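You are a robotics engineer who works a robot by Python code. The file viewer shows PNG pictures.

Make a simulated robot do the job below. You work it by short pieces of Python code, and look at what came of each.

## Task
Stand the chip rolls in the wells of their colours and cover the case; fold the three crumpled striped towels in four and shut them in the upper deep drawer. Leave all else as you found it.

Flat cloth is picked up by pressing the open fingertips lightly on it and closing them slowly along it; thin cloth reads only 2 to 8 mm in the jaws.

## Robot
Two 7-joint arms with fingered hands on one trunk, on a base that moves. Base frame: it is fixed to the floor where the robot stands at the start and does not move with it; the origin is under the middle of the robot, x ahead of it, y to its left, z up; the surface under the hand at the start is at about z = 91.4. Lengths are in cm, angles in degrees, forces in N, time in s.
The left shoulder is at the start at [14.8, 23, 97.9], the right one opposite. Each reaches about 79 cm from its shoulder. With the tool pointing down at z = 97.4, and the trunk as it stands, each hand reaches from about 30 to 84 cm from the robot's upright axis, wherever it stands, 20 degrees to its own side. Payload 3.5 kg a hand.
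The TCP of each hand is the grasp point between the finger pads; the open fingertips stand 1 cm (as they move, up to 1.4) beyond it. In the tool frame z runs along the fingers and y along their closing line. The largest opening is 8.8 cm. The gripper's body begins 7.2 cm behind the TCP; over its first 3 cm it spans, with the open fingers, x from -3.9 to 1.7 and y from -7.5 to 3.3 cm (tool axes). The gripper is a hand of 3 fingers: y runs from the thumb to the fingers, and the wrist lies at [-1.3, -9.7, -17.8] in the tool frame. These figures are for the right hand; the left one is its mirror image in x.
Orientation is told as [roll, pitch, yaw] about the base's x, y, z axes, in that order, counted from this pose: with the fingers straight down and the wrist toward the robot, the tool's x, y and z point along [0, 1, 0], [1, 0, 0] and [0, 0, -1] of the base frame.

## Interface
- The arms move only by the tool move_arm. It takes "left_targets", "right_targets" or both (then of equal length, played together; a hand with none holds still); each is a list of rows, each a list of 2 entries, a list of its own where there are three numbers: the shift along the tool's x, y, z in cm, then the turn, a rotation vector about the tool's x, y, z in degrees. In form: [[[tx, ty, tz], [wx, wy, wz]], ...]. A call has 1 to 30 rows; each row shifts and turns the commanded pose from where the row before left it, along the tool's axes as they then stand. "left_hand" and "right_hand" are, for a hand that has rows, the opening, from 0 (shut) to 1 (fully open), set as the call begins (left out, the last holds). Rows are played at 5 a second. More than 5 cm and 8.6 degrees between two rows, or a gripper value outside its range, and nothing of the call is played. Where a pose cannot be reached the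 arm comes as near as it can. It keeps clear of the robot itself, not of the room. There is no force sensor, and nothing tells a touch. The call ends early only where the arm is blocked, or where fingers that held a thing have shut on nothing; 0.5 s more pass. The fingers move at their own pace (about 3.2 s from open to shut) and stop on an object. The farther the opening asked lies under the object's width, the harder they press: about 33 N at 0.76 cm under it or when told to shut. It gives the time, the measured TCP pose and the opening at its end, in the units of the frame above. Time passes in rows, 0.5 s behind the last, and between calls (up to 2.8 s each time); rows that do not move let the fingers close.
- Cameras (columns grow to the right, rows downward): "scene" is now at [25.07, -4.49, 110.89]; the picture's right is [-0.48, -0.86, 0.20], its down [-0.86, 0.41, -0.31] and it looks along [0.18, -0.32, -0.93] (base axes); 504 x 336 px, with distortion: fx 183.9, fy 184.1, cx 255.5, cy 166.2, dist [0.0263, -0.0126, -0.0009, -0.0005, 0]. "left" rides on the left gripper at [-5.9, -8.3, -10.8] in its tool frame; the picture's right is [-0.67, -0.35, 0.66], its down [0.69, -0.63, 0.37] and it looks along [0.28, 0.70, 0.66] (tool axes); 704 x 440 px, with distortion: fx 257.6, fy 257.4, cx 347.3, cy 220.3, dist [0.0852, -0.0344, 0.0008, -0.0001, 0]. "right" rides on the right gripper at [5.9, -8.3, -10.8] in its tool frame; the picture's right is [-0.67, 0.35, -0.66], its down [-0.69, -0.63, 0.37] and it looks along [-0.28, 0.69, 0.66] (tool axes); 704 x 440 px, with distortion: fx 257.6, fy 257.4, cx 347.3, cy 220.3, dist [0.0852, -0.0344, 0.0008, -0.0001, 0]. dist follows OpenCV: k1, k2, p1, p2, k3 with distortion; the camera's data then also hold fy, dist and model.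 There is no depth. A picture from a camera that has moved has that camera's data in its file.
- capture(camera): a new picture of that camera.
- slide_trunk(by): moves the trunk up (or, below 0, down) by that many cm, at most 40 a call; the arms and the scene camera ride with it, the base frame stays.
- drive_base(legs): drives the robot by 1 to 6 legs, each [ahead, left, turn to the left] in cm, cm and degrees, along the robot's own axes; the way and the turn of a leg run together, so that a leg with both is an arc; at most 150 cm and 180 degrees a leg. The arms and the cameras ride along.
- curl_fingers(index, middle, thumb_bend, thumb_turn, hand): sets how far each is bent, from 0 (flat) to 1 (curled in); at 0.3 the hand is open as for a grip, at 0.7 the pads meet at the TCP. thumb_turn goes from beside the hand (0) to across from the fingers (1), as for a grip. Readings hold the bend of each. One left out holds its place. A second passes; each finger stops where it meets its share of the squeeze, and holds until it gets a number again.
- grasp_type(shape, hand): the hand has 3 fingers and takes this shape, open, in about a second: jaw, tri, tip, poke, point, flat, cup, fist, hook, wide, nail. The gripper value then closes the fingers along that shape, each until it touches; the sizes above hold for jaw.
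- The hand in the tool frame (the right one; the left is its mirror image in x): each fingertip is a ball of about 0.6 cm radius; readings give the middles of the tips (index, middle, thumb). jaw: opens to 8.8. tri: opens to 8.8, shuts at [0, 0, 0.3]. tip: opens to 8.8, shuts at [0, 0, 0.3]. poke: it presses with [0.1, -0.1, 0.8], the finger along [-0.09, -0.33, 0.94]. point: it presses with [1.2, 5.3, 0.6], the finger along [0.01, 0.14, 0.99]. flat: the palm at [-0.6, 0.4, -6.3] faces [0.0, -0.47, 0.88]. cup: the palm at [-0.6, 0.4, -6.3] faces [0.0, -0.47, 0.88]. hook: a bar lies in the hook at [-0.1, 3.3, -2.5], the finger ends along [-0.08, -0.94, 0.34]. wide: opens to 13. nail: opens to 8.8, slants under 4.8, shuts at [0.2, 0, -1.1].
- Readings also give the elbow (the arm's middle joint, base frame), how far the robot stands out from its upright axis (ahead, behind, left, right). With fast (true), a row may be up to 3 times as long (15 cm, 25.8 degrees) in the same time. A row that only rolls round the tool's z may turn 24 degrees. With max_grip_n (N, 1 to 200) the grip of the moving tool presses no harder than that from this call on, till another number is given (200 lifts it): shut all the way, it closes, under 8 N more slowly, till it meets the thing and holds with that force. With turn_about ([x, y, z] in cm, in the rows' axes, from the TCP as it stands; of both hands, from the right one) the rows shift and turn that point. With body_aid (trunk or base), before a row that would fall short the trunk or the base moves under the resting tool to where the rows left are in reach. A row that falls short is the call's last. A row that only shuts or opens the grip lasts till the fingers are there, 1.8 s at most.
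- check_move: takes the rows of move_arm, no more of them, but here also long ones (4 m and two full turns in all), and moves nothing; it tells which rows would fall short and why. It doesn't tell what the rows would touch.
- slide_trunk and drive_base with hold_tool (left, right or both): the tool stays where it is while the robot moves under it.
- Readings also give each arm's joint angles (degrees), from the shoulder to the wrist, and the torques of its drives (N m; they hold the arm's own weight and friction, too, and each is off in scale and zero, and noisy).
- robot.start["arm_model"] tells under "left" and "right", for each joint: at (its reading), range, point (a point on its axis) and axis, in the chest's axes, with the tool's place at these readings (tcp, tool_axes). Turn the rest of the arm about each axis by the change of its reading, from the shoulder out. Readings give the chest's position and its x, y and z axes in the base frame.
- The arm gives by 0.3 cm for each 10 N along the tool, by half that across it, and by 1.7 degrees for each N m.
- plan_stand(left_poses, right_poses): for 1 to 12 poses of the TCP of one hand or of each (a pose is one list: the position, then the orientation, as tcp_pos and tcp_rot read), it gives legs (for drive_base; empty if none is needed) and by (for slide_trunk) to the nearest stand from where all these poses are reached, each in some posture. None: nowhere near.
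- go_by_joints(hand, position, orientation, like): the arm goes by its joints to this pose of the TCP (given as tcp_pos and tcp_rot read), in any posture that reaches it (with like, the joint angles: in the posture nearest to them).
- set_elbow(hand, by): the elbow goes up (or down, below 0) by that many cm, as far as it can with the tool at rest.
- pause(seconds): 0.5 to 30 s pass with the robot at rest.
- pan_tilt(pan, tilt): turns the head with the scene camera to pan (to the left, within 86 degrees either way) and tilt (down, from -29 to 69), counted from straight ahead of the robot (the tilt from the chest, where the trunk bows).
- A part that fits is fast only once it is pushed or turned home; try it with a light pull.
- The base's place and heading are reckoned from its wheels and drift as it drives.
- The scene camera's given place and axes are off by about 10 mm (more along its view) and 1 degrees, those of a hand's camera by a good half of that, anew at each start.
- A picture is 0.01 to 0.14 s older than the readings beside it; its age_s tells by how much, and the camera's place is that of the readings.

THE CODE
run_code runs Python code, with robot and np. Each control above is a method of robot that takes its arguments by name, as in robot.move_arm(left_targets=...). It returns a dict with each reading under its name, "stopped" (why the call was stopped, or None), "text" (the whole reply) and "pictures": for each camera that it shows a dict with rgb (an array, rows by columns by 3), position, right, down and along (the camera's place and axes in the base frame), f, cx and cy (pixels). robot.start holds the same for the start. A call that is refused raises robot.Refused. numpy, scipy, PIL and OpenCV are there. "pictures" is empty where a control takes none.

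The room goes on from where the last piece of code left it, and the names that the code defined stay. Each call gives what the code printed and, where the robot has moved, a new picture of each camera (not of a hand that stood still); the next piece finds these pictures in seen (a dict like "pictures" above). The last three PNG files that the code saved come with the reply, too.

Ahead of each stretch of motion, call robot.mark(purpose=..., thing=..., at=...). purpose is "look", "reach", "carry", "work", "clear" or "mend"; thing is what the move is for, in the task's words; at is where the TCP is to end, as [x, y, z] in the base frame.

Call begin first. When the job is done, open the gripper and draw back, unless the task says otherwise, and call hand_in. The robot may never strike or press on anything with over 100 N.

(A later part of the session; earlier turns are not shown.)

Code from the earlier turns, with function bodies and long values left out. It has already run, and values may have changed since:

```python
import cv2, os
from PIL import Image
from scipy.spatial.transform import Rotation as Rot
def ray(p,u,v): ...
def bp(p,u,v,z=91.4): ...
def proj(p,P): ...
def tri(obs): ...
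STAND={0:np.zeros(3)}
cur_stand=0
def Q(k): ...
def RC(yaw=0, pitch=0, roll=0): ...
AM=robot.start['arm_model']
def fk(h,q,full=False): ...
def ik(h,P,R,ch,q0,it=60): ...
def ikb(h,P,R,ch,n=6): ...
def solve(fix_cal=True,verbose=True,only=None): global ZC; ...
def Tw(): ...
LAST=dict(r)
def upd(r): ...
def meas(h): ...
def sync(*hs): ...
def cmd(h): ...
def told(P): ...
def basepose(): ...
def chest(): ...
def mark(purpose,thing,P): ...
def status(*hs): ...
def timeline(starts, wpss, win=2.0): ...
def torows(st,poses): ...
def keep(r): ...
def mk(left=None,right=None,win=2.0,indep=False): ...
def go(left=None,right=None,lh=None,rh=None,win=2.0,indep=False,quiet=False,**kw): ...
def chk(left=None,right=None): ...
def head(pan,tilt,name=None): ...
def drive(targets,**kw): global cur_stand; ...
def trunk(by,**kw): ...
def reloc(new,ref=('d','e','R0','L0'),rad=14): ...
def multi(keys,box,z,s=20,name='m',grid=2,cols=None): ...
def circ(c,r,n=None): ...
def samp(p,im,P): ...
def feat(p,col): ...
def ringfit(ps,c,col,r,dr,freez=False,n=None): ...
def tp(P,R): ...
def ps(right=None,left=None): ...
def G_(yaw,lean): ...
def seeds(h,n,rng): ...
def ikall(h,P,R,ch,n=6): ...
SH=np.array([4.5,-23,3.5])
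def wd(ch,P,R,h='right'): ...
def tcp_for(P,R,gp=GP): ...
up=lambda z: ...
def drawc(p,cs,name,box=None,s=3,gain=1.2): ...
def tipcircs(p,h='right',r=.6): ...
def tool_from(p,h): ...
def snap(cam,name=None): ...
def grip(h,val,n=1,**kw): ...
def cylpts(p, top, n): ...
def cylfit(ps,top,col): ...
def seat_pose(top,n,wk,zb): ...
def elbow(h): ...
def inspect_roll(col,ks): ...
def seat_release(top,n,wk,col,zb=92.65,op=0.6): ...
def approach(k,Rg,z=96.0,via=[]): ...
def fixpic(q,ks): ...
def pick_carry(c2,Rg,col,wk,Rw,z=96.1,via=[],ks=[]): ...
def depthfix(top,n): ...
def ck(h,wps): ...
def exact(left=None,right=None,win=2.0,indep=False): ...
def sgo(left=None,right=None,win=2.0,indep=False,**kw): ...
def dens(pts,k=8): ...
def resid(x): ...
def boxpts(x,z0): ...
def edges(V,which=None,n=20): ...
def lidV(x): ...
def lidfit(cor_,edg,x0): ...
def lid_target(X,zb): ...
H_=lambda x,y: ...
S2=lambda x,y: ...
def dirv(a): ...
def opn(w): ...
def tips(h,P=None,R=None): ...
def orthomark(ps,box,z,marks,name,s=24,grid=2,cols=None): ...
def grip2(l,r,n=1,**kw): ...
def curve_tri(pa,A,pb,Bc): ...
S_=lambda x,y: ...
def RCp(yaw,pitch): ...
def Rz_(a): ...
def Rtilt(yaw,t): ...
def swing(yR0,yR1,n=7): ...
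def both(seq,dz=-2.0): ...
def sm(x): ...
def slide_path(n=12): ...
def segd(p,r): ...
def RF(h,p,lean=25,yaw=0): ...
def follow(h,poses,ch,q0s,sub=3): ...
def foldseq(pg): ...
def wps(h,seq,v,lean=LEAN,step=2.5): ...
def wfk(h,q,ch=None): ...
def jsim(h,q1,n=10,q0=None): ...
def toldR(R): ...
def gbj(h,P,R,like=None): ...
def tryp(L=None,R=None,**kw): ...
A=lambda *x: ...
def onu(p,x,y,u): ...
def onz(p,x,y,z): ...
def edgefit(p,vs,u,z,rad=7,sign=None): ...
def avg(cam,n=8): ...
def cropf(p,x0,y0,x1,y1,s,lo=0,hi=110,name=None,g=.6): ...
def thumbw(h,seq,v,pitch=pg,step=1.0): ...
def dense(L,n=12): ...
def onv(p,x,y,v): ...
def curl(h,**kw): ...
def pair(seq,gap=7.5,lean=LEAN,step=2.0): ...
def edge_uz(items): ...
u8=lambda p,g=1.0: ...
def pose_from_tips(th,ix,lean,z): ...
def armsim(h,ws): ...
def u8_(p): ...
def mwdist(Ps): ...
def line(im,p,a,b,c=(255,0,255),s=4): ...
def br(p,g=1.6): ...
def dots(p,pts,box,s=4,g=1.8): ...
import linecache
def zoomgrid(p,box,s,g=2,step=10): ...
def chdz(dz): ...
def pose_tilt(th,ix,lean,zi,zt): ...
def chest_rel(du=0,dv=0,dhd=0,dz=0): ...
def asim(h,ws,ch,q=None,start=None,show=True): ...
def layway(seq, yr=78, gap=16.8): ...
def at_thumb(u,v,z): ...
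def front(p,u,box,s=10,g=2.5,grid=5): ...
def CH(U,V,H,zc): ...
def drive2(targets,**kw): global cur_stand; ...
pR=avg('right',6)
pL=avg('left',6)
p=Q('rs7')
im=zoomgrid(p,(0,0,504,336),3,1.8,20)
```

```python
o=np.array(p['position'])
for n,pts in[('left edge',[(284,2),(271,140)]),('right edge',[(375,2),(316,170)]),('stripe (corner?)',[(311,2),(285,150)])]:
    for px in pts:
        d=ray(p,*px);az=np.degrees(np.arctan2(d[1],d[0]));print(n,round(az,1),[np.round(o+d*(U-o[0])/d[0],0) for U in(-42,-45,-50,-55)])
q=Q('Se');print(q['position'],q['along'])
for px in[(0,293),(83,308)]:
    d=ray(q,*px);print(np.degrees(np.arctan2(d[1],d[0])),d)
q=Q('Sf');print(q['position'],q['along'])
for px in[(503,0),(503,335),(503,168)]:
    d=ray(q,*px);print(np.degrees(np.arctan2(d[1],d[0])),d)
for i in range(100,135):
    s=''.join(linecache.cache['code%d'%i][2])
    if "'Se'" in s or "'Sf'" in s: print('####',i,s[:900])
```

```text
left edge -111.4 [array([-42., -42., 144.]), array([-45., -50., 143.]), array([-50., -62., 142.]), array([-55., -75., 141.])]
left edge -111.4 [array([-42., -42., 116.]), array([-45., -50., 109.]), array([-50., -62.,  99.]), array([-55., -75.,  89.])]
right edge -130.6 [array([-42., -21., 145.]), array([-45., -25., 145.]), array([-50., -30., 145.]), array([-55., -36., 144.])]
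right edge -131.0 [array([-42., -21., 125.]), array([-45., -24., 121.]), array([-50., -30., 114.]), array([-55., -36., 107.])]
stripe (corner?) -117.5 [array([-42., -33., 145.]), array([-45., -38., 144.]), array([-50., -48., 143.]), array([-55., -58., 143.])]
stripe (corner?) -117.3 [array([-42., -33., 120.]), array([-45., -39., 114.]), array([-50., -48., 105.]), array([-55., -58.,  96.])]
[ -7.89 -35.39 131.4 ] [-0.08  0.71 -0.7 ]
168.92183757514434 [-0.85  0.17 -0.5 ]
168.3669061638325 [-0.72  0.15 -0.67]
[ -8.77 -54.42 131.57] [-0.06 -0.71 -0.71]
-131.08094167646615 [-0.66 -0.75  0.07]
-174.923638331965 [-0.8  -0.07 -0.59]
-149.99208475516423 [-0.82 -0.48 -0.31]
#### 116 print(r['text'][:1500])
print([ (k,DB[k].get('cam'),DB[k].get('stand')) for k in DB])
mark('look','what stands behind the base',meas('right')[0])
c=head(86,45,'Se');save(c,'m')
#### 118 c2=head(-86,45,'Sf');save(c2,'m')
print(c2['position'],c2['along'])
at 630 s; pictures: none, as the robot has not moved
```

```python
print(elbow('right'),elbow('left'),chest()[0])
ST=tuple(basepose());c127=chest();c97=CH(*ST,98)
Rpre=[(A(17,-29,100),RC(-10,-25,20),3),(A(15,-30.6,97),RC(0,-50,0),3)]
Lpark=[(A(19,2,101),RC(-25,-5,-25),3.5),(A(12,21,87),RC(-25,-10,-10),3.5)]
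print(exact(Lpark,Rpre))
q,_=asim('right',Rpre,c127);ql,_=asim('left',Lpark,c127)
P,R=Rpre[-1][:2];Pl,Rl=Lpark[-1][:2]
for zc in np.linspace(127,98,7):
    q,er=ik('right',P+up(zc-127.2),R,CH(*ST,zc),q);ql,el=ik('left',Pl+up(zc-127.2),Rl,CH(*ST,zc),ql)
    print(round(zc),np.round(q),np.round(wfk('right',q,CH(*ST,zc))[2][3]),round(er,2),'|',np.round(ql),np.round(wfk('left',ql,CH(*ST,zc))[2][3]),round(el,2),round(wd(CH(*ST,zc),Pl+up(zc-127.2),Rl,'left')))
Rh=RC(0,-50)
asim('right',[(A(22,-30.6,60),Rh),(A(28.5,-30.6,55),Rh),(A(18,-30.6,55),Rh),(A(8,-30.6,55),Rh),(A(2,-30.6,55),Rh),(A(-5,-30.6,55),Rh)],c97,q=q,start=(P+up(98-127.2),R))
```

```text
[-20.08 -30.29 103.2 ] [ 15.88  31.34 116.5 ] [-26.46   6.73 127.19]
True
  right [ 19.  25. -13. 104.  55. -57.  26.] el [-27. -32. 102.] wr [  0. -33. 111.] 0.0
  right [  7.  26. -18. 102.  38. -12.  -6.] el [-33. -30. 100.] wr [ -5. -32. 101.] 0.0
  left [ 38.  67. -55. 131.  46. -63. 106.] el [ 12.  43. 118.] wr [ 13.  15. 116.] 0.0
  left [ -5.  79. -53. 132. -11. -48. 117.] el [ -1.  53. 119.] wr [  2.  30. 102.] 0.0
127 [  8.  25. -18. 102.  38. -13.  -6.] [-33. -30. 100.] 0.01 | [ -4.  79. -52. 131. -12. -48. 117.] [ -1.  53. 119.] 0.01 32
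122 [  9.  25. -16. 104.  38. -14.  -6.] [-33. -30.  94.] 0.0 | [ -5.  80. -50. 133. -14. -49. 119.] [ -0.  53. 114.] 0.0 32
117 [  9.  25. -15. 107.  37. -15.  -6.] [-33. -30.  89.] 0.0 | [ -6.  81. -48. 134. -17. -49. 121.] [  0.  53. 110.] 0.0 31
112 [  9.  24. -13. 110.  37. -16.  -6.] [-33. -30.  84.] 0.0 | [ -8.  82. -46. 135. -20. -50. 124.] [  1.  53. 105.] 0.0 30
108 [  9.  24. -12. 114.  36. -16.  -6.] [-33. -30.  79.] 0.0 | [-10.  83. -44. 137. -24. -52. 126.] [  2.  52. 101.] 0.0 30
103 [  8.  24. -11. 118.  35. -17.  -6.] [-33. -30.  74.] 0.0 | [-13.  83. -42. 138. -29. -53. 129.] [ 3. 52. 97.] 0.0 29
98 [  7.  24. -10. 122.  35. -17.  -7.] [-33. -30.  69.] 0.0 | [-16.  83. -41. 139. -34. -54. 133.] [ 4. 51. 92.] 0.0 29
  right [ 20.  22. -18.  97.  32.  -0. -12.] el [-26. -31.  68.] wr [  2. -32.  64.] 0.0
  right [ 34.  20. -26.  72.  29.  14. -13.] el [-18. -32.  69.] wr [  9. -32.  59.] 0.0
  right [ 16.  26. -24.  91.  29.  13. -14.] el [-29. -32.  69.] wr [ -2. -32.  59.] 0.03
  right [  1.  34. -23. 102.  26.  21. -15.] el [-38. -32.  72.] wr [-12. -32.  59.] 0.03
  right [ -8.  39. -24. 106.  24.  29. -16.] el [-42. -33.  75.] wr [-18. -32.  59.] 0.01
  right [-17.  43. -24. 107.  19.  40. -17.] el [-46. -33.  78.] wr [-25. -32.  59.] 0.01
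at 630 s; pictures: scene
```

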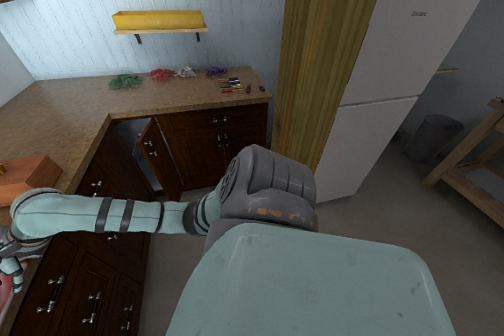

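```python
def swivel(h,q,ch,dz):
    q=np.array(q,float);P,R,Ps=wfk(h,q,ch);z0=Ps[3][2]
    for i in range(400):
        T,RT,Pj,As=fk(h,q,True);J=np.r_[np.cross(As,T-Pj).T,20*As.T];n=np.linalg.svd(J)[2][-1]
        zp=wfk(h,q+n,ch)[2][3][2];zc=wfk(h,q,ch)[2][3][2]
        if (zc-z0-dz)*np.sign(dz)>=0:break
        q,_=ik(h,P,R,ch,q+n*np.sign((zp-zc)*dz)*1.5)
    return q
for up_ in[12,17,22]:
    print('raise',up_)
    q=swivel('right',LAST['right_joint angles'],c127,up_);print(np.round(q),np.round(wfk('right',q)[2][3]))
    q,_=asim('right',Rpre,c127,q=q)
    for zc in np.linspace(127,98,7): q,er=ik('right',P+up(zc-127.2),R,CH(*ST,zc),q)
    print(np.round(wfk('right',q,c97)[2][3]))
    asim('right',[(A(22,-30.6,60),Rh),(A(28.5,-30.6,55),Rh),(A(8,-30.6,55),Rh),(A(-5,-30.6,55),Rh)],c97,q=q,start=(P+up(98-127.2),R))
```

```text
raise 12
[ 48.  49. -50. 100.  63. -53.  85.] [-21. -42. 115.]
  right [ 36.  54. -48. 105.  36. -33.  66.] el [-27. -43. 113.] wr [  0. -33. 111.] 0.0
  right [ 10.  34. -27. 102. -14. -10.  53.] el [-34. -34. 102.] wr [ -5. -32. 101.] 0.0
[-33. -35.  72.]
  right [ 20.  23. -18.  97. -26.  -0.  46.] el [-26. -31.  68.] wr [  2. -32.  64.] 0.0
  right [ 32.  11. -13.  72. -32.  13.  37.] el [-18. -28.  68.] wr [  9. -32.  59.] 0.0
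  right [ -3.  20. -10. 102. -33.  20.  35.] el [-38. -26.  70.] wr [-12. -32.  59.] 0.0
  right [-22.  22.  -4. 106. -34.  39.  26.] el [-46. -22.  75.] wr [-25. -32.  59.] 0.0
raise 17
[ 59.  55. -67. 101.  60. -42.  94.] [-20. -44. 120.]
  right [ 44.  59. -60. 106.  24. -29.  83.] el [-26. -44. 117.] wr [  0. -33. 111.] 0.0
  right [ 12.  38. -31. 102. -33. -13.  77.] el [-33. -35. 103.] wr [ -5. -32. 101.] 0.01
[-33. -38.  73.]
  right [ 20.  23. -19.  97. -50.  -1.  71.] el [-26. -31.  68.] wr [  2. -32.  64.] 0.01
  right [ 31.   6.  -6.  72. -57.  17.  53.] el [-18. -26.  67.] wr [  9. -32.  59.] 0.01
  right [ -4.  13.  -4. 102. -56.  26.  51.] el [-37. -22.  69.] wr [-12. -32.  59.] 0.0
  right [-22.  13.   3. 106. -53.  45.  38.] el [-45. -18.  74.] wr [-25. -32.  59.] 0.0
raise 22
[ 71.  57. -84. 101.  53. -32. 106.] [-18. -44. 125.]
  right [ 52.  62. -71. 106.  12. -27. 101.] el [-24. -45. 120.] wr [  0. -33. 111.] 0.0
  right [ 18.  46. -41. 103. -50. -21. 106.] el [-32. -39. 106.] wr [ -5. -32. 101.] 0.03
[-31. -43.  77.]
  right [ 27.  36. -34.  97. -77. -18. 119.] el [-25. -37.  71.] wr [  2. -32.  64.] 0.01
  right [ 41.  30. -44.  73. -98. -26. 151.] el [-17. -36.  71.] wr [  9. -32.  59.] 0.01
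  right [  11.   48.  -42.  103. -101.  -37.  153.] el [-35. -39.  75.] wr [-12. -32.  59.] 0.0
  right [  -6.   58.  -44.  107. -108.  -55.  167.] el [-42. -40.  81.] wr [-25. -32.  59.] 0.0
at 630 s; pictures: none, as the robot has not moved
```

```python
lo,hi=np.array(AM['right']['range']).T
def allsol(h,P,R,ch,n=60,seed=0):
    rng=np.random.default_rng(seed);out=[]
    for i in range(n):
        q0=np.r_[rng.uniform(-20,110),rng.uniform(10,90),rng.uniform(-120,0),rng.uniform(50,120),rng.uniform(-150,150),rng.uniform(-120,60),rng.uniform(-120,160)]
        q,er=ik(h,P,R,ch,q0)
        if er<.1:out.append(q)
    return out
for pit,ln in[(-50,0),(-50,30),(-30,0),(-30,30)]:
    S=allsol('right',A(-5,-30.6,55),RC(0,pit,ln),c97,70);res={}
    for q in S:
        e=wfk('right',q,c97)[2][3]
        if e[0]>-34 and e[1]<-35: res[(int(e[0]//6),q[5]>0)]=(np.round(q),np.round(e))
    print(pit,ln)
    for k in sorted(res):print('   ',*res[k])
```

```text
-50 0
    [ 26.  69. -89. 108. -74. -87. 167.] [-32. -47.  83.]
    [ 22.  69. -84. 108.  55.  83. -62.] [-33. -46.  82.]
    [  36.   69. -102.  108.  -66.  -95.  169.] [-28. -48.  83.]
    [  40.   68. -108.  108.   56.  100.  -71.] [-27. -48.  83.]
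    [  63.   55. -142.  107.  -29. -134. -168.] [-16. -47.  82.]
-50 30
    [  25.   71.  -79.   95. -109.  -76. -150.] [-32. -47.  84.]
    [ 28.  71. -84.  95.  30.  78. -15.] [-31. -48.  84.]
    [  36.   71.  -95.   95.  -98.  -84. -152.] [-28. -48.  84.]
    [ 32.  71. -89.  95.  32.  81. -18.] [-30. -48.  84.]
    [  58.   65. -128.   94.  -74. -104. -151.] [-21. -49.  85.]
-30 0
    [ 21.  77. -77. 123. -61. -60. 141.] [-33. -48.  87.]
    [ 26.  78. -84. 124.  86.  64. -71.] [-32. -49.  87.]
    [  50.   76. -113.  123.  -51.  -80.  153.] [-25. -50.  88.]
    [  55.   74. -119.  123.  -48.  -84.  156.] [-24. -50.  88.]
    [  55.   74. -119.  123.   83.   84.  -73.] [-24. -50.  88.]
    [  72.   65. -142.  122.  -35. -103.  169.] [-17. -49.  88.]
-30 30
    [  28.   80.  -79.  109. -108.  -49. -157.] [-32. -49.  88.]
    [ 31.  81. -83. 109.  48.  51.  -4.] [-31. -49.  88.]
    [  38.   81.  -93.  109. -100.  -55. -159.] [-29. -50.  89.]
    [ 41.  81. -96. 109.  51.  56.  -9.] [-28. -50.  89.]
    [  65.   75. -128.  108.  -81.  -74. -159.] [-22. -51.  90.]
    [  60.   77. -121.  108.   56.   69.  -17.] [-23. -51.  90.]
at 630 s; pictures: none, as the robot has not moved
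```

```python
status('left','right');print(basepose(),chest()[0])
def postd(Ps):
    lo_=A(-52,-46,0);hi_=A(-39.5,-27,250);b=99
    for a_,b_ in[(Ps[1],Ps[3]),(Ps[3],Ps[5])]:
        for s in np.linspace(0,1,15):
            X=a_*(1-s)+b_*s;b=min(b,np.linalg.norm(X-np.clip(X,lo_,hi_)))
    return round(b,1)
Rh=RC(0,-40,15)
Rpre=[(A(21,-28,100),RC(-12,-20,27),3),(A(21,-30.6,95),Rh,3)]
q,_=asim('right',Rpre,c127);P,R=Rpre[-1][:2]
for zc in np.linspace(127,98,5):
    q,er=ik('right',P+up(zc-127.2),R,CH(*ST,zc),q);Ps=wfk('right',q,CH(*ST,zc))[2];print(round(zc),np.round(q),np.round(Ps[3]),postd(Ps))
q,_=asim('right',[(A(22.5,-30.6,61),Rh)],c97,q=q,start=(P+up(98-127.2),R))
for up_ in[8,12,16]:
    q2=swivel('right',q,c97,up_);print('raise',up_,np.round(q2),np.round(wfk('right',q2,c97)[2][3]))
    q3,_=asim('right',[(A(28.5,-30.6,55),Rh),(A(15,-30.6,55),Rh),(A(5,-30.6,55),Rh),(A(-5,-30.6,55),Rh)],c97,q=q2,start=(A(22.5,-30.6,61),Rh));print(postd(wfk('right',q3,c97)[2]))
```

```text
left P [ 26.25 -11.34 101.58] rpy [-36.1    0.   -24.98] w 3.99 cmd-meas [ 0.02 -0.01 -0.01] q [ 54  46 -58  99  59 -52  94]
right P [ 19.79 -25.1  101.66] rpy [ 35.8   -0.2  -25.08] w 3.95 cmd-meas [ 0.01 -0.    0.  ] q [ 30  18 -12  99  61 -85  64]
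[-25.3    5.87 -25.18] [-26.46   6.73 127.19]
  right [ 27.  21. -12.  93.  61. -60.  27.] el [-22. -31. 103.] wr [  5. -34. 111.] 0.0
  right [ 22.  25. -18.  83.  84. -28. -30.] el [-26. -32. 102.] wr [  3. -36. 102.] 0.03
127 [ 23.  24. -18.  82.  84. -28. -30.] [-26. -32. 102.] 10.2
120 [ 24.  26. -16.  87.  80. -28. -25.] [-26. -33.  94.] 10.8
112 [ 25.  27. -14.  93.  75. -29. -20.] [-26. -33.  86.] 11.7
105 [ 24.  27. -12. 100.  70. -31. -16.] [-26. -34.  77.] 13.0
98 [ 23.  27.  -9. 108.  67. -32. -13.] [-26. -34.  69.] 13.8
  right [ 25.  28. -16.  97.  76. -21. -28.] el [-24. -35.  70.] wr [  4. -36.  68.] 0.01
raise 8 [ 40.  52. -48.  98. -63. -13. 132.] [-21. -45.  78.]
  right [ 37.  21. -18.  71. -77.  19.  99.] el [-17. -33.  70.] wr [ 10. -36.  62.] 0.01
  right [ 14.  29. -15.  96. -76.  19. 100.] el [-31. -33.  70.] wr [ -3. -36.  62.] 0.01
  right [ -4.  28.  -7. 105. -71.  29.  85.] el [-39. -29.  71.] wr [-13. -36.  62.] 0.0
  right [-19.  25.   2. 109. -65.  42.  69.] el [-46. -25.  75.] wr [-23. -36.  62.] 0.03
0.0
raise 12 [ 51.  58. -66.  98. -65. -25. 150.] [-19. -47.  82.]
  right [ 54.  43. -64.  74. -90. -21. 169.] el [-14. -42.  77.] wr [ 10. -36.  62.] 0.55
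  right [ 37.  58. -62.  97. -88. -30. 166.] el [-24. -46.  79.] wr [ -3. -36.  62.] 0.0
  right [ 25.  68. -64. 107. -90. -41. 169.] el [-31. -47.  82.] wr [-13. -36.  62.] 0.21
  right [ 15.  75. -69. 114. -90. -55. 169.] el [-35. -47.  86.] wr [-23. -35.  63.] 1.36
4.7
raise 16 [ 66.  61. -86.  98. -60. -39. 162.] [-15. -48.  86.]
  right [ 54.  43. -64.  74. -90. -21. 169.] el [-14. -42.  77.] wr [ 10. -36.  62.] 0.55
  right [ 37.  58. -62.  97. -88. -30. 166.] el [-24. -46.  79.] wr [ -3. -36.  62.] 0.0
  right [ 25.  68. -64. 107. -90. -41. 169.] el [-31. -47.  82.] wr [-13. -36.  62.] 0.21
  right [ 15.  75. -69. 114. -90. -55. 169.] el [-35. -47.  86.] wr [-23. -35.  63.] 1.36
4.7
at 630 s; pictures: none, as the robot has not moved
```

```python
for pit,ln in[(-30,-5),(-30,-15)]:
  Rh=RC(0,pit,ln);Rpre=[(A(20,-28,100),RC(-12,-12,15),3),(A(20,-30.6,95),Rh,3)];P,R=Rpre[-1][:2]
  for up_ in[15,22]:
    print('pitch',pit,'lean',ln,'raise',up_)
    q=swivel('right',LAST['right_joint angles'],c127,up_)
    q,_=asim('right',Rpre,c127,q=q)
    for zc in np.linspace(127,100,7): q,er=ik('right',P+up(zc-127.2),R,CH(*ST,zc),q)
    c100=CH(*ST,100)
    q3,_=asim('right',[(A(24,-30.6,62),Rh),(A(28.5,-30.6,55),Rh),(A(10,-30.6,55),Rh),(A(-5,-30.6,55),Rh)],c100,q=q,start=(P+up(100-127.2),R));print('  post',postd(wfk('right',q3,c100)[2]))
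Image.fromarray(np.concatenate([zoomgrid(pR,(290,320,390,400),9,3.0),zoomgrid(pL,(390,285,470,365),9,3.0)],1)).save('o1.png')
Image.fromarray(zoomgrid(Q('R17'),(130,130,290,290),6,2.6)).save('o2.png')
```

```text
pitch -30 lean -5 raise 15
  right [ 56.  53. -65.  99.  51. -47.  76.] el [-20. -43. 119.] wr [  6. -31. 114.] 0.01
  right [ 40.  47. -58.  97.   6. -39.  76.] el [-23. -41. 112.] wr [  3. -30. 106.] 0.0
  right [ 45.  46. -51. 101.  -5. -42.  78.] el [-19. -43.  79.] wr [  7. -30.  73.] 0.03
  right [ 47.  33. -50.  77. -21. -28.  81.] el [-15. -38.  76.] wr [ 11. -30.  66.] 0.0
  right [ 16.  47. -42. 109. -35. -32.  86.] el [-32. -40.  76.] wr [ -7. -30.  66.] 0.0
  right [-16.  48. -26. 118. -78. -18. 110.] el [-46. -34.  81.] wr [-22. -30.  66.] 0.02
  post 0.0
pitch -30 lean -5 raise 22
  right [ 73.  56. -88.  99.  42. -36.  95.] el [-17. -43. 126.] wr [  6. -31. 114.] 0.01
  right [ 53.  52. -77.  97.  -2. -41. 100.] el [-21. -43. 117.] wr [  3. -30. 106.] 0.0
  right [ 58.  53. -70. 102. -10. -48. 102.] el [-15. -45.  84.] wr [  7. -30.  73.] 0.02
  right [ 58.  39. -70.  77. -25. -36. 108.] el [-12. -41.  80.] wr [ 11. -30.  66.] 0.0
  right [ 34.  59. -68. 110. -38. -49. 115.] el [-26. -45.  81.] wr [ -7. -30.  66.] 0.0
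  right [ 14.  71. -69. 119. -60. -58. 133.] el [-36. -46.  86.] wr [-22. -30.  66.] 0.0
  post 3.7
pitch -30 lean -15 raise 15
  right [ 56.  53. -65.  99.  51. -47.  76.] el [-20. -43. 119.] wr [  6. -31. 114.] 0.01
  right [ 42.  45. -62.  99.   2. -53.  82.] el [-22. -40. 112.] wr [  3. -27. 105.] 0.0
  right [ 48.  44. -57. 102.  -8. -57.  84.] el [-17. -42.  79.] wr [  7. -27.  72.] 0.02
  right [ 52.  33. -59.  78. -23. -45.  91.] el [-13. -38.  77.] wr [ 11. -27.  65.] 0.0
  right [ 26.  51. -57. 110. -34. -55.  98.] el [-29. -42.  77.] wr [ -7. -27.  65.] 0.0
  right [  4.  63. -58. 120. -57. -60. 117.] el [-39. -42.  83.] wr [-22. -27.  65.] 0.0
  post 0.5
pitch -30 lean -15 raise 22
  right [ 73.  56. -88.  99.  42. -36.  95.] el [-17. -43. 126.] wr [  6. -31. 114.] 0.01
  right [ 57.  49. -83.  99.   1. -57. 103.] el [-19. -42. 117.] wr [  3. -27. 105.] 0.0
  right [ 63.  50. -77. 103.  -6. -65. 105.] el [-13. -45.  84.] wr [  7. -27.  72.] 0.02
  right [ 64.  37. -80.  78. -17. -53. 111.] el [ -9. -40.  81.] wr [ 11. -27.  65.] 0.0
  right [ 43.  57. -81. 111. -28. -70. 117.] el [-23. -45.  81.] wr [ -7. -27.  65.] 0.0
  right [ 26.  68. -86. 121. -46. -80. 130.] el [-32. -46.  84.] wr [-22. -27.  65.] 0.0
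  post 7.7
at 630 s; pictures: o1.png, o2.png
```

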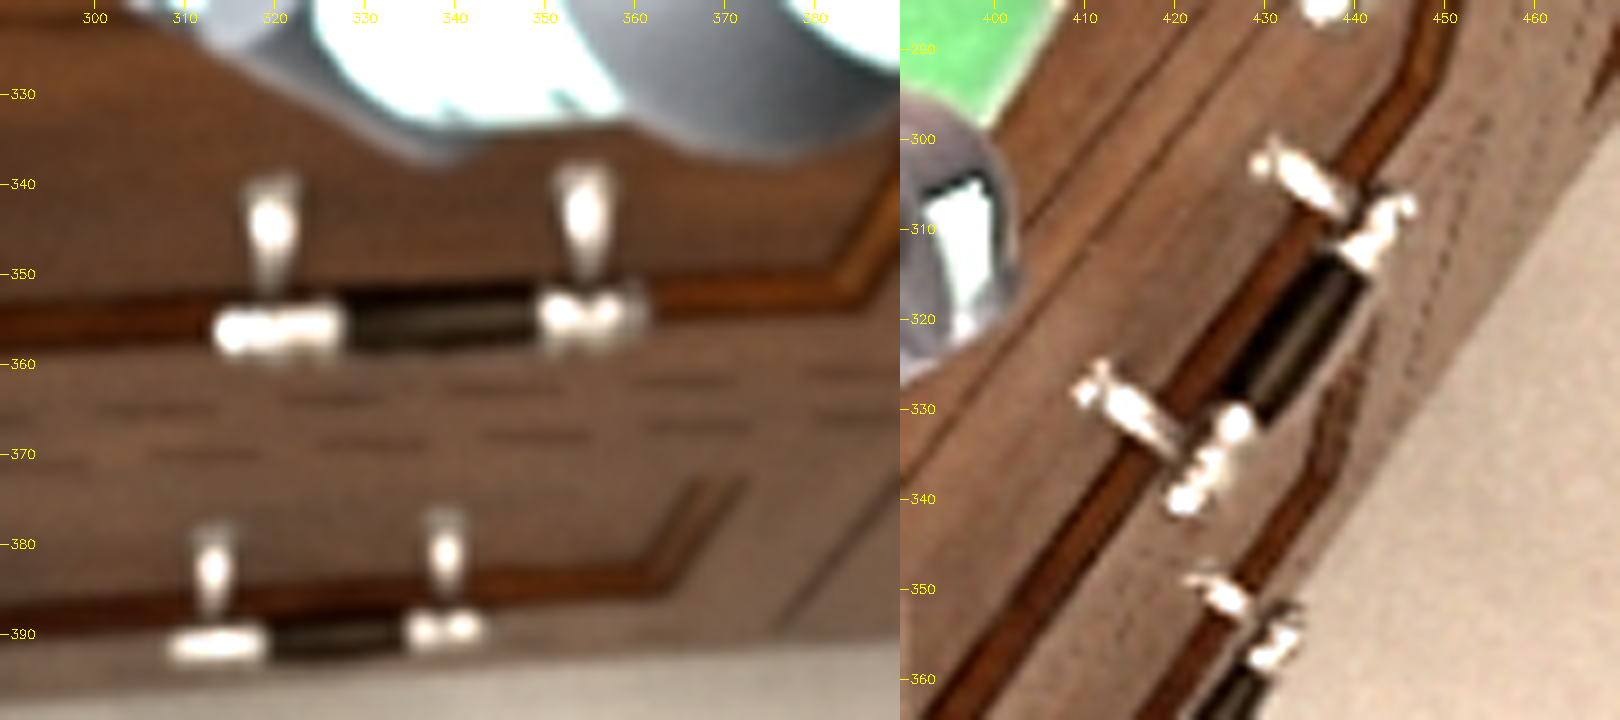

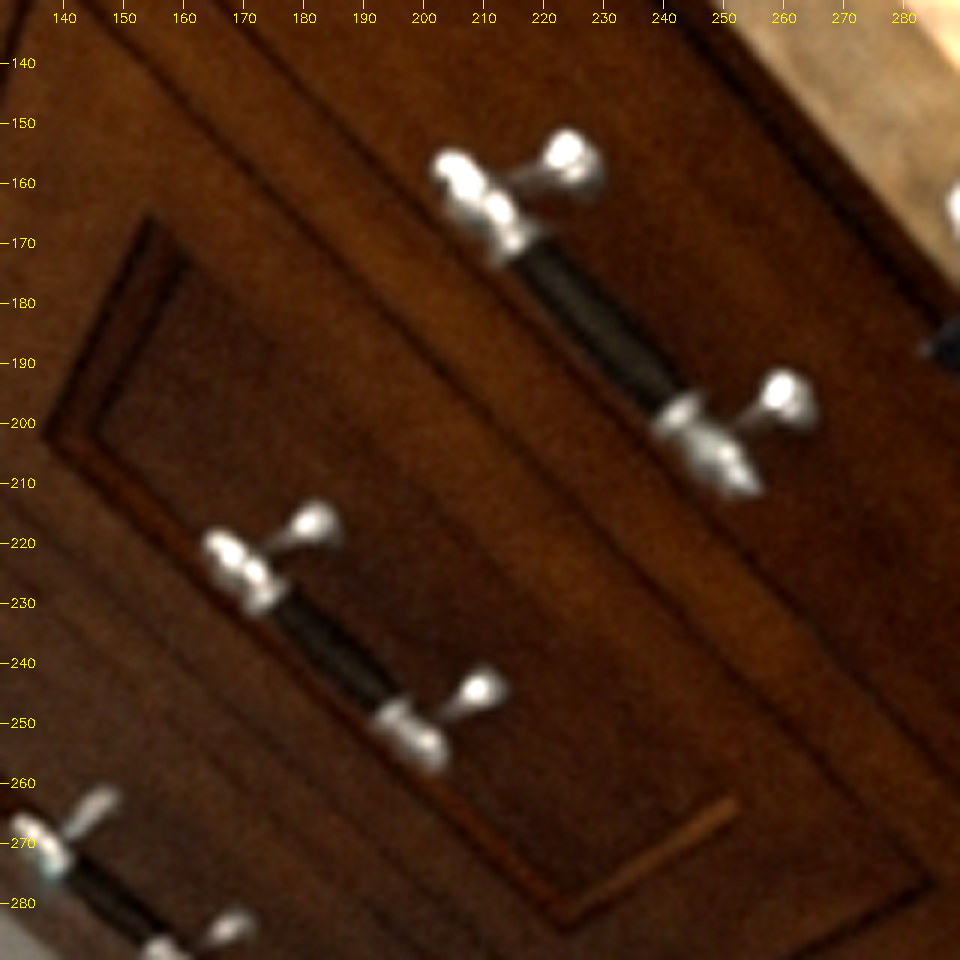

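```python
R17=Q('R17')
for n,o in[('blackL',[(pR,327.7,355.5),(pL,428.3,330.5),(R17,176,229.5)]),('blackR',[(pR,349.3,354.3),(pL,439.8,314),(R17,194,248)]),('postL',[(pR,319.6,341),(pL,411,327),(R17,183,216.5)]),('postR',[(pR,354.4,340),(pL,430.5,301.5),(R17,211,244)])]:
    X,e=tri(o);print(n,X,np.round(e,2))
mark('reach','upper deep drawer, handle',A(28.5,-30.6,55))
head(-12,55)
r=upd(robot.set_elbow(hand='right',by=24.0));sync();print(r['stopped'],elbow('right'),LAST['right_joint angles'])
Rh=RC(0,-30,-12);Rpre=[(A(20,-28,100),RC(-12,-12,15),3),(A(20,-30.6,95),Rh,3)]
asim('right',Rpre,chest());print(exact(Lpark,Rpre))
```

```text
blackL [ 28.96 -28.48  56.25] [0.07 0.04 0.04]
blackR [ 29.06 -33.19  55.92] [0.07 0.04 0.07]
postL [ 32.03 -26.87  55.76] [0.04 0.03 0.04]
postR [ 32.   -34.49  55.87] [0.08 0.05 0.05]
None [-17.43 -43.9  127.  ] [75.6, 57.7, -90.0, 100.9, 49.5, -29.2, 111.6]
  right [ 77.  56. -94.  99.  38. -34. 101.] el [-17. -43. 127.] wr [  6. -31. 114.] 0.01
  right [ 60.  51. -87.  99.  -0. -54. 108.] el [-18. -43. 119.] wr [  3. -28. 105.] 0.0
True
at 634 s; pictures: scene
```

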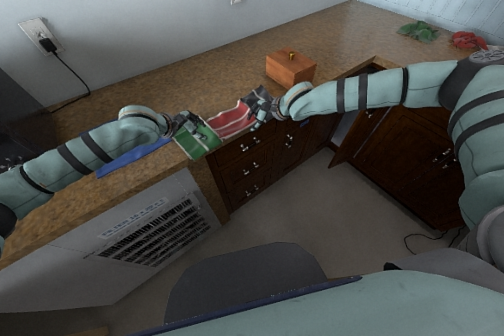

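```python
upd(robot.grasp_type(shape='jaw',hand='right'));sync()
sgo(left=Lpark,right=Rpre,rh=opn(3.0))
print(elbow('right'),elbow('left'),tips('right'))
r=trunk(-13);print(r['stopped'],elbow('right'),elbow('left'));status('left','right')
assert not r['stopped'] and elbow('right')[0]>-28
r=trunk(-13.5);print(r['stopped'],elbow('right'),elbow('left'));status('left','right')
pR=avg('right',6);snap('right','R22');snap('scene','rs8')
Image.fromarray(zoomgrid(pR,(100,150,450,440),3,3.0,20)).save('o1.png')
```

```text
left P [11.95 21.15 86.98] rpy [-10.1  -10.2  -25.18] w 3.99 cmd-meas [ 0.05 -0.15  0.02] q [ -6  79 -52 132 -13 -48 118]
right P [ 19.98 -30.53  95.09] rpy [-12.   -30.1    0.02] w 3.01 cmd-meas [ 0.02 -0.07 -0.09] q [ 60  51 -87 100   0 -55 108]
[-18.32 -42.69 118.9 ] [ -1.01  53.55 119.2 ] [[ 22.05 -30.1   95.78]
 [ 21.82 -31.42  96.09]
 [ 18.18 -30.64  93.71]]
trunk [-21.7, 23.8] [-23.42   5.36 113.98]
None [-24.38 -37.77  90.8 ] [-12.19  52.79 100.3 ]
left P [11.88 21.1  74.11] rpy [-10.1  -10.1  -24.78] w 3.99 cmd-meas [0. 0. 0.] q [-32  56 -15 135   5 -38  71]
right P [ 19.87 -30.53  82.21] rpy [-12.1  -29.7    0.22] w 3.01 cmd-meas [0. 0. 0.] q [ 28  37 -36 108   9 -53  53]
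trunk [-8.2, 37.3] [-17.72   2.7   98.67]
None [-24.01 -31.94  69.1 ] [-16.92  48.77  86.9 ]
left P [11.92 21.04 60.57] rpy [ -9.9  -10.   -25.08] w 3.99 cmd-meas [0. 0. 0.] q [-41  41  -1 142  16 -31  45]
right P [ 19.92 -30.56  68.82] rpy [-12.1  -30.1    0.02] w 3.01 cmd-meas [0. 0. 0.] q [ 23  23 -17 124  15 -61  30]
at 642 s; pictures: scene, right, left, o1.png
```

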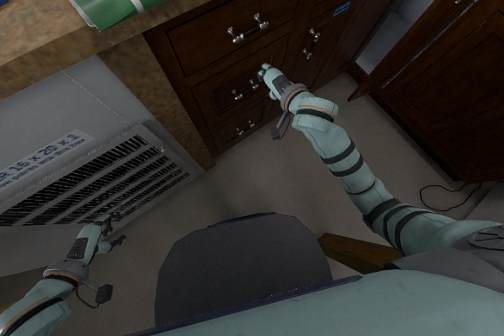

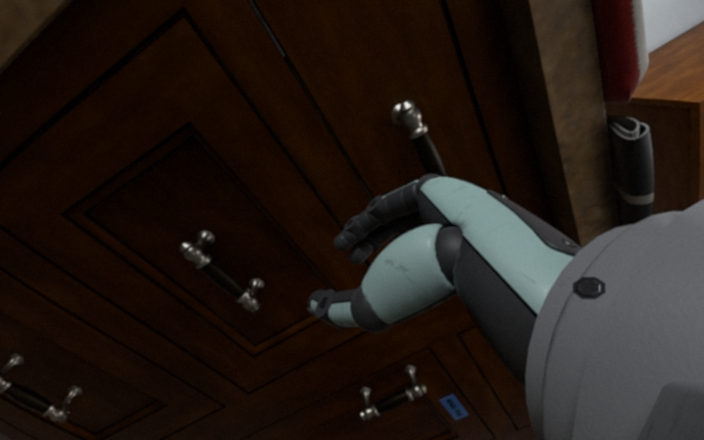

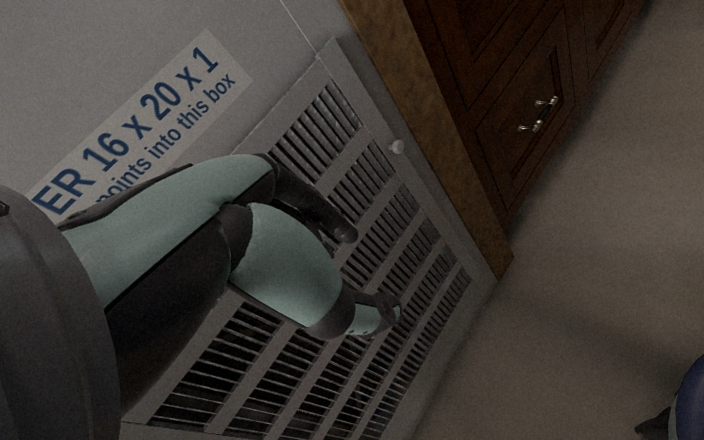

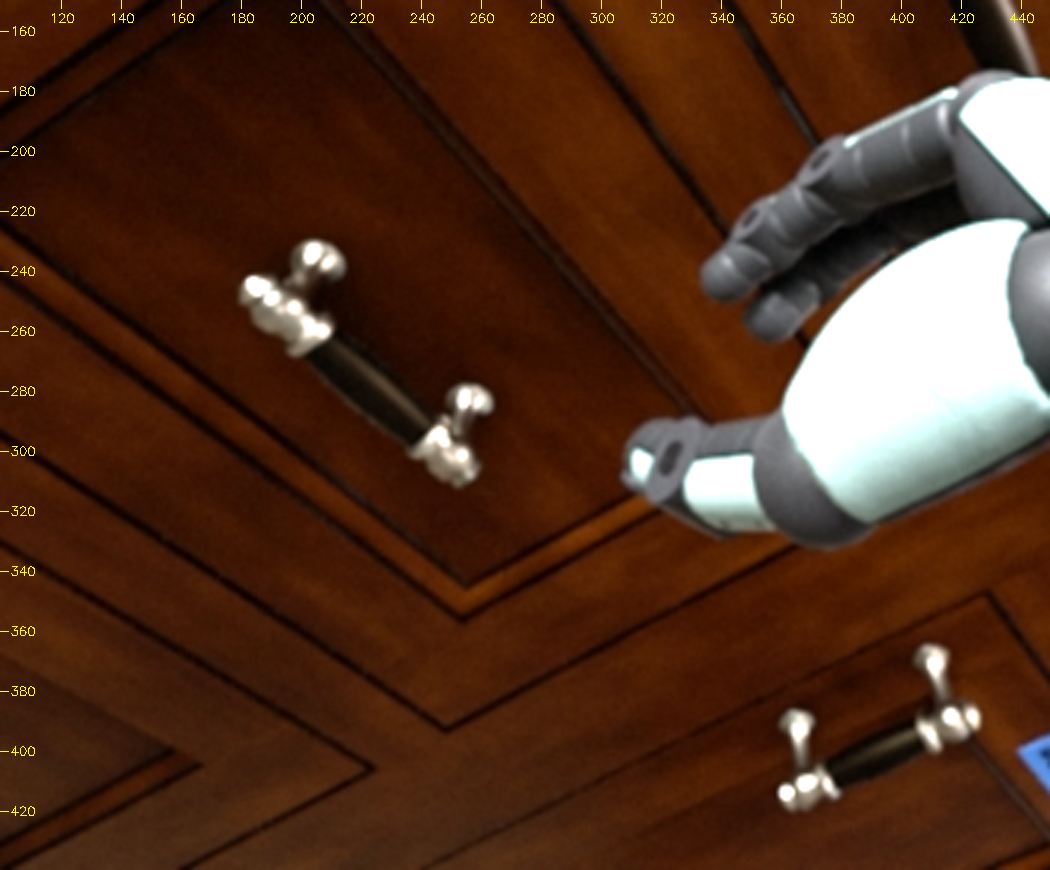

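```python
pS=avg('scene',6);Image.fromarray(zoomgrid(pS,(280,170,504,320),5,3.0,20)).save('o1.png')
R21=Q('R21');L10=Q('L10')
for n,o in[('blackL',[(R21,327.7,355.5),(L10,428.3,330.5),(R17,176,229.5),(pR,205.5,265)]),('blackR',[(R21,349.3,354.3),(L10,439.8,314),(R17,194,248),(pR,240.5,295)]),('postL',[(R21,319.6,341),(L10,411,327),(R17,183,216.5),(pR,206,237)]),('postR',[(R21,354.4,340),(L10,430.5,301.5),(R17,211,244),(pR,256,283)])]:
    X,e=tri(o);print(n,X,np.round(e,2))
print([bp(pS,*x,0) for x in[(321,235),(322,255)]])
for px in[(250,393),(430,347)]:print(onu(pR,*px,31.3))
r=upd(robot.set_elbow(hand='right',by=18.0));sync();print(r['stopped'],elbow('right'),LAST['right_joint angles'])
q3,_=asim('right',[(A(24,-30.8,62),Rh),(A(29,-30.8,56),Rh),(A(10,-30.8,56),Rh),(A(-5,-30.8,56),Rh)],chest());print(postd(wfk('right',q3)[2]))
```

```text
blackL [ 29.06 -28.55  55.77] [0.07 0.08 0.22 0.18]
blackR [ 29.1  -33.25  55.69] [0.11 0.08 0.09 0.13]
postL [ 32.05 -26.92  55.68] [0.01 0.04 0.1  0.14]
postR [ 32.03 -34.53  55.75] [0.06 0.05 0.1  0.06]
[array([-40.24, -34.79,   0.  ]), array([-48.52, -28.11,   0.  ])]
[ 31.3  -48.76  43.22]
[ 31.3  -56.75  68.15]
None [-16.1  -48.57  86.8 ] [60.7, 63.3, -70.4, 125.3, 4.6, -71.6, 100.8]
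  right [ 61.  53. -74. 107.  -5. -61. 103.] el [-13. -46.  83.] wr [  7. -28.  72.] 0.02
  right [ 62.  41. -76.  85. -15. -51. 107.] el [-10. -42.  80.] wr [ 12. -28.  66.] 0.0
  right [ 40.  61. -76. 116. -28. -66. 115.] el [-24. -47.  81.] wr [ -7. -28.  66.] 0.0
  right [ 22.  73. -81. 126. -49. -75. 130.] el [-33. -47.  85.] wr [-22. -28.  66.] 0.0
6.9
at 644 s; pictures: scene, o1.png
```

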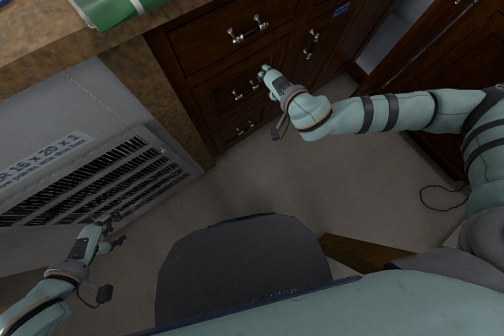

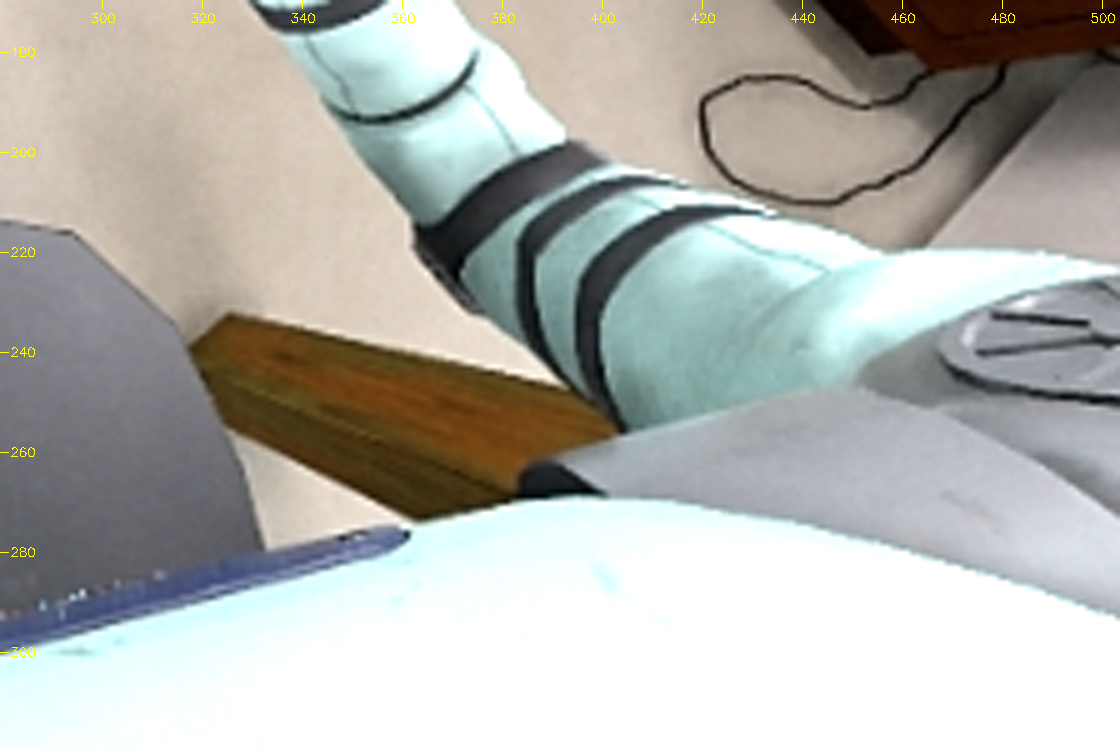

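```python
BAR=A(29.08,-30.9,55.75);zt=Rh[:,2]
sgo(right=[(BAR-zt*7+A(-1,0,0),Rh,3),(BAR-zt*2.5,Rh,2)],rh=opn(2.6))
pR=avg('right',4);print(tips('right'),elbow('right'))
Image.fromarray(dots(pR,[BAR]+list(tips('right',BAR+zt*.5,Rh)),(200,160,440,380),s=4,g=3)).save('o1.png')
```

```text
right P [ 27.84 -30.35  57.79] rpy [-12.   -30.     0.02] w 2.66 cmd-meas [ 0.01 -0.03  0.08] q [ 62  45 -74  93 -11 -56 104]
[[ 29.66 -29.9   58.4 ]
 [ 29.44 -31.35  58.64]
 [ 26.15 -30.4   56.63]] [-10.62 -43.1   80.7 ]
at 646 s; pictures: scene, right, o1.png
```

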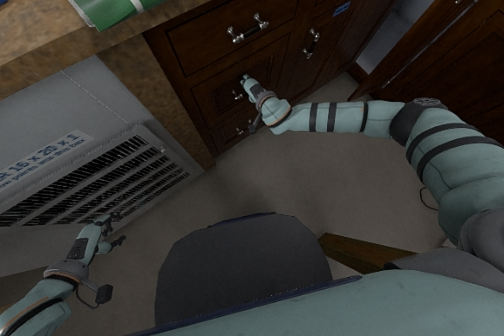

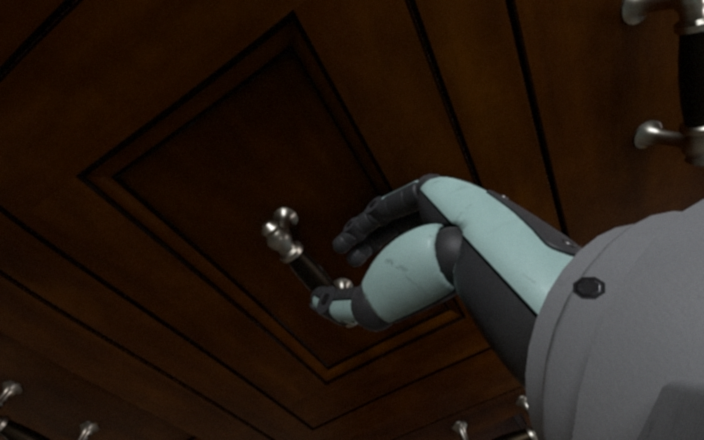

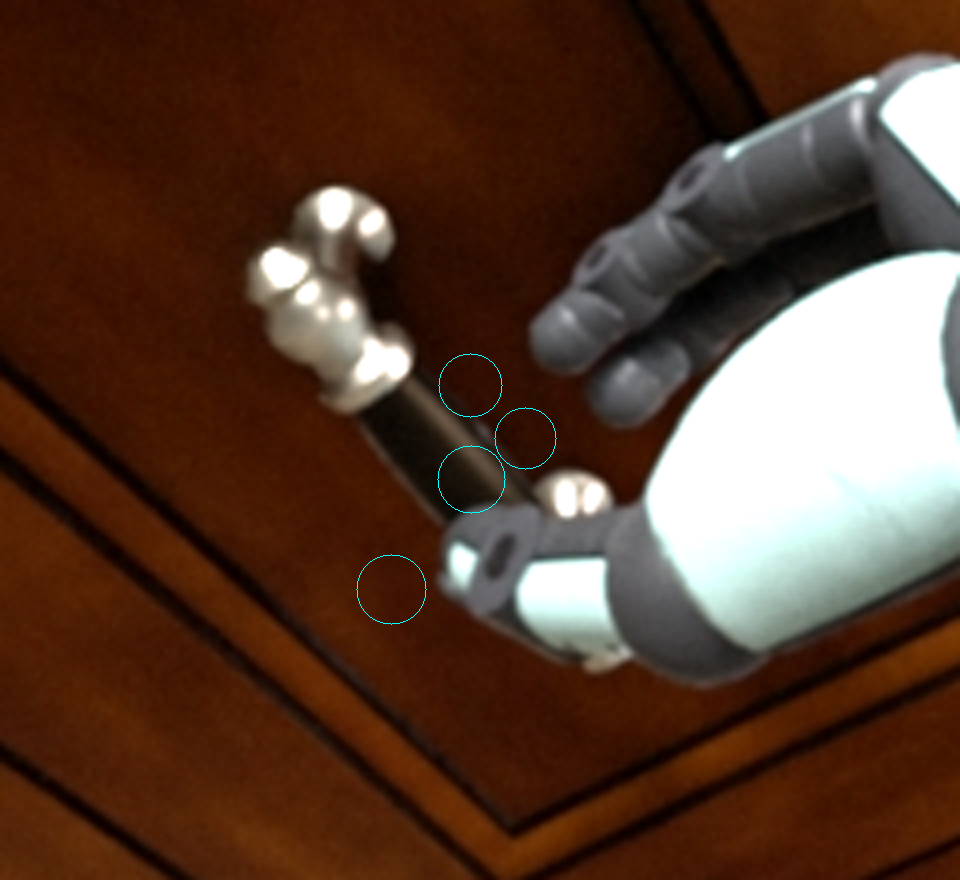

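```python
PH=BAR+zt*.6
sgo(right=[(PH,Rh,1.2)])
grip('right',0,max_grip_n=25);status('right')
mark('work','upper deep drawer, pull open',PH+A(-33,0,0))
sgo(right=[(PH+A(-6,0,0),Rh,1.0)]);print(LAST['right_fingertips'],elbow('right'))
```

```text
right P [ 29.25 -30.98  55.21] rpy [-12.1  -30.1    0.02] w 2.62 cmd-meas [ 0.12 -0.05  0.03] q [ 62  41 -76  84 -16 -51 108]
right w 0.41 [[0.57, 0.53, 0.22], [-0.88, 0.7, 0.24], [0.08, -0.39, 0.06]] t 649.2
right P [ 29.47 -31.06  54.72] rpy [-11.9  -29.6   -0.18] w 0.41 cmd-meas [-0.09  0.04  0.52] q [ 62  41 -76  83 -16 -50 108]
right P [ 23.61 -31.07  54.71] rpy [-11.9  -29.6   -0.28] w 0.37 cmd-meas [-0.23  0.05  0.53] q [ 56  47 -76  95 -18 -56 109]
[[0.59, 0.45, 0.23], [-0.9, 0.68, 0.37], [0.08, -0.39, 0.06]] [-13.73 -43.74  79.7 ]
at 651 s; pictures: scene, right
```

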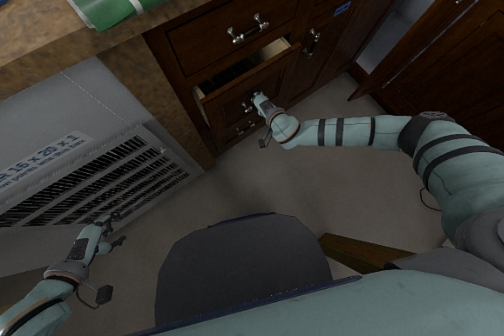

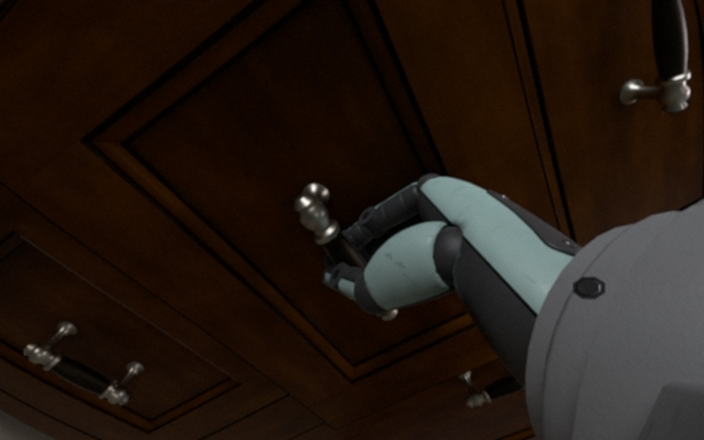

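```python
PH=PH+A(.05,-.05,-.45)
sgo(right=[(PH+A(-22,0,0),Rh,2.0)]);print(LAST['right_fingertips'],elbow('right'),LAST['right_joint torques'])
pS=avg('scene',6);Image.fromarray(zoomgrid(pS,(150,20,400,260),4,3.0,20)).save('o1.png')
```

```text
right P [  7.67 -31.07  54.54] rpy [-11.8  -29.7   -0.18] w 0.39 cmd-meas [-0.25 -0.    0.25] q [ 36  62 -76 117 -33 -66 118]
[[0.46, 0.56, 0.17], [-0.96, 0.57, 0.17], [-0.06, -0.26, 0.03]] [-25.34 -46.67  81.3 ] [4.17, 9.84, 1.41, 6.48, -0.77, -0.6, 0.02]
at 654 s; pictures: scene, right, o1.png
```

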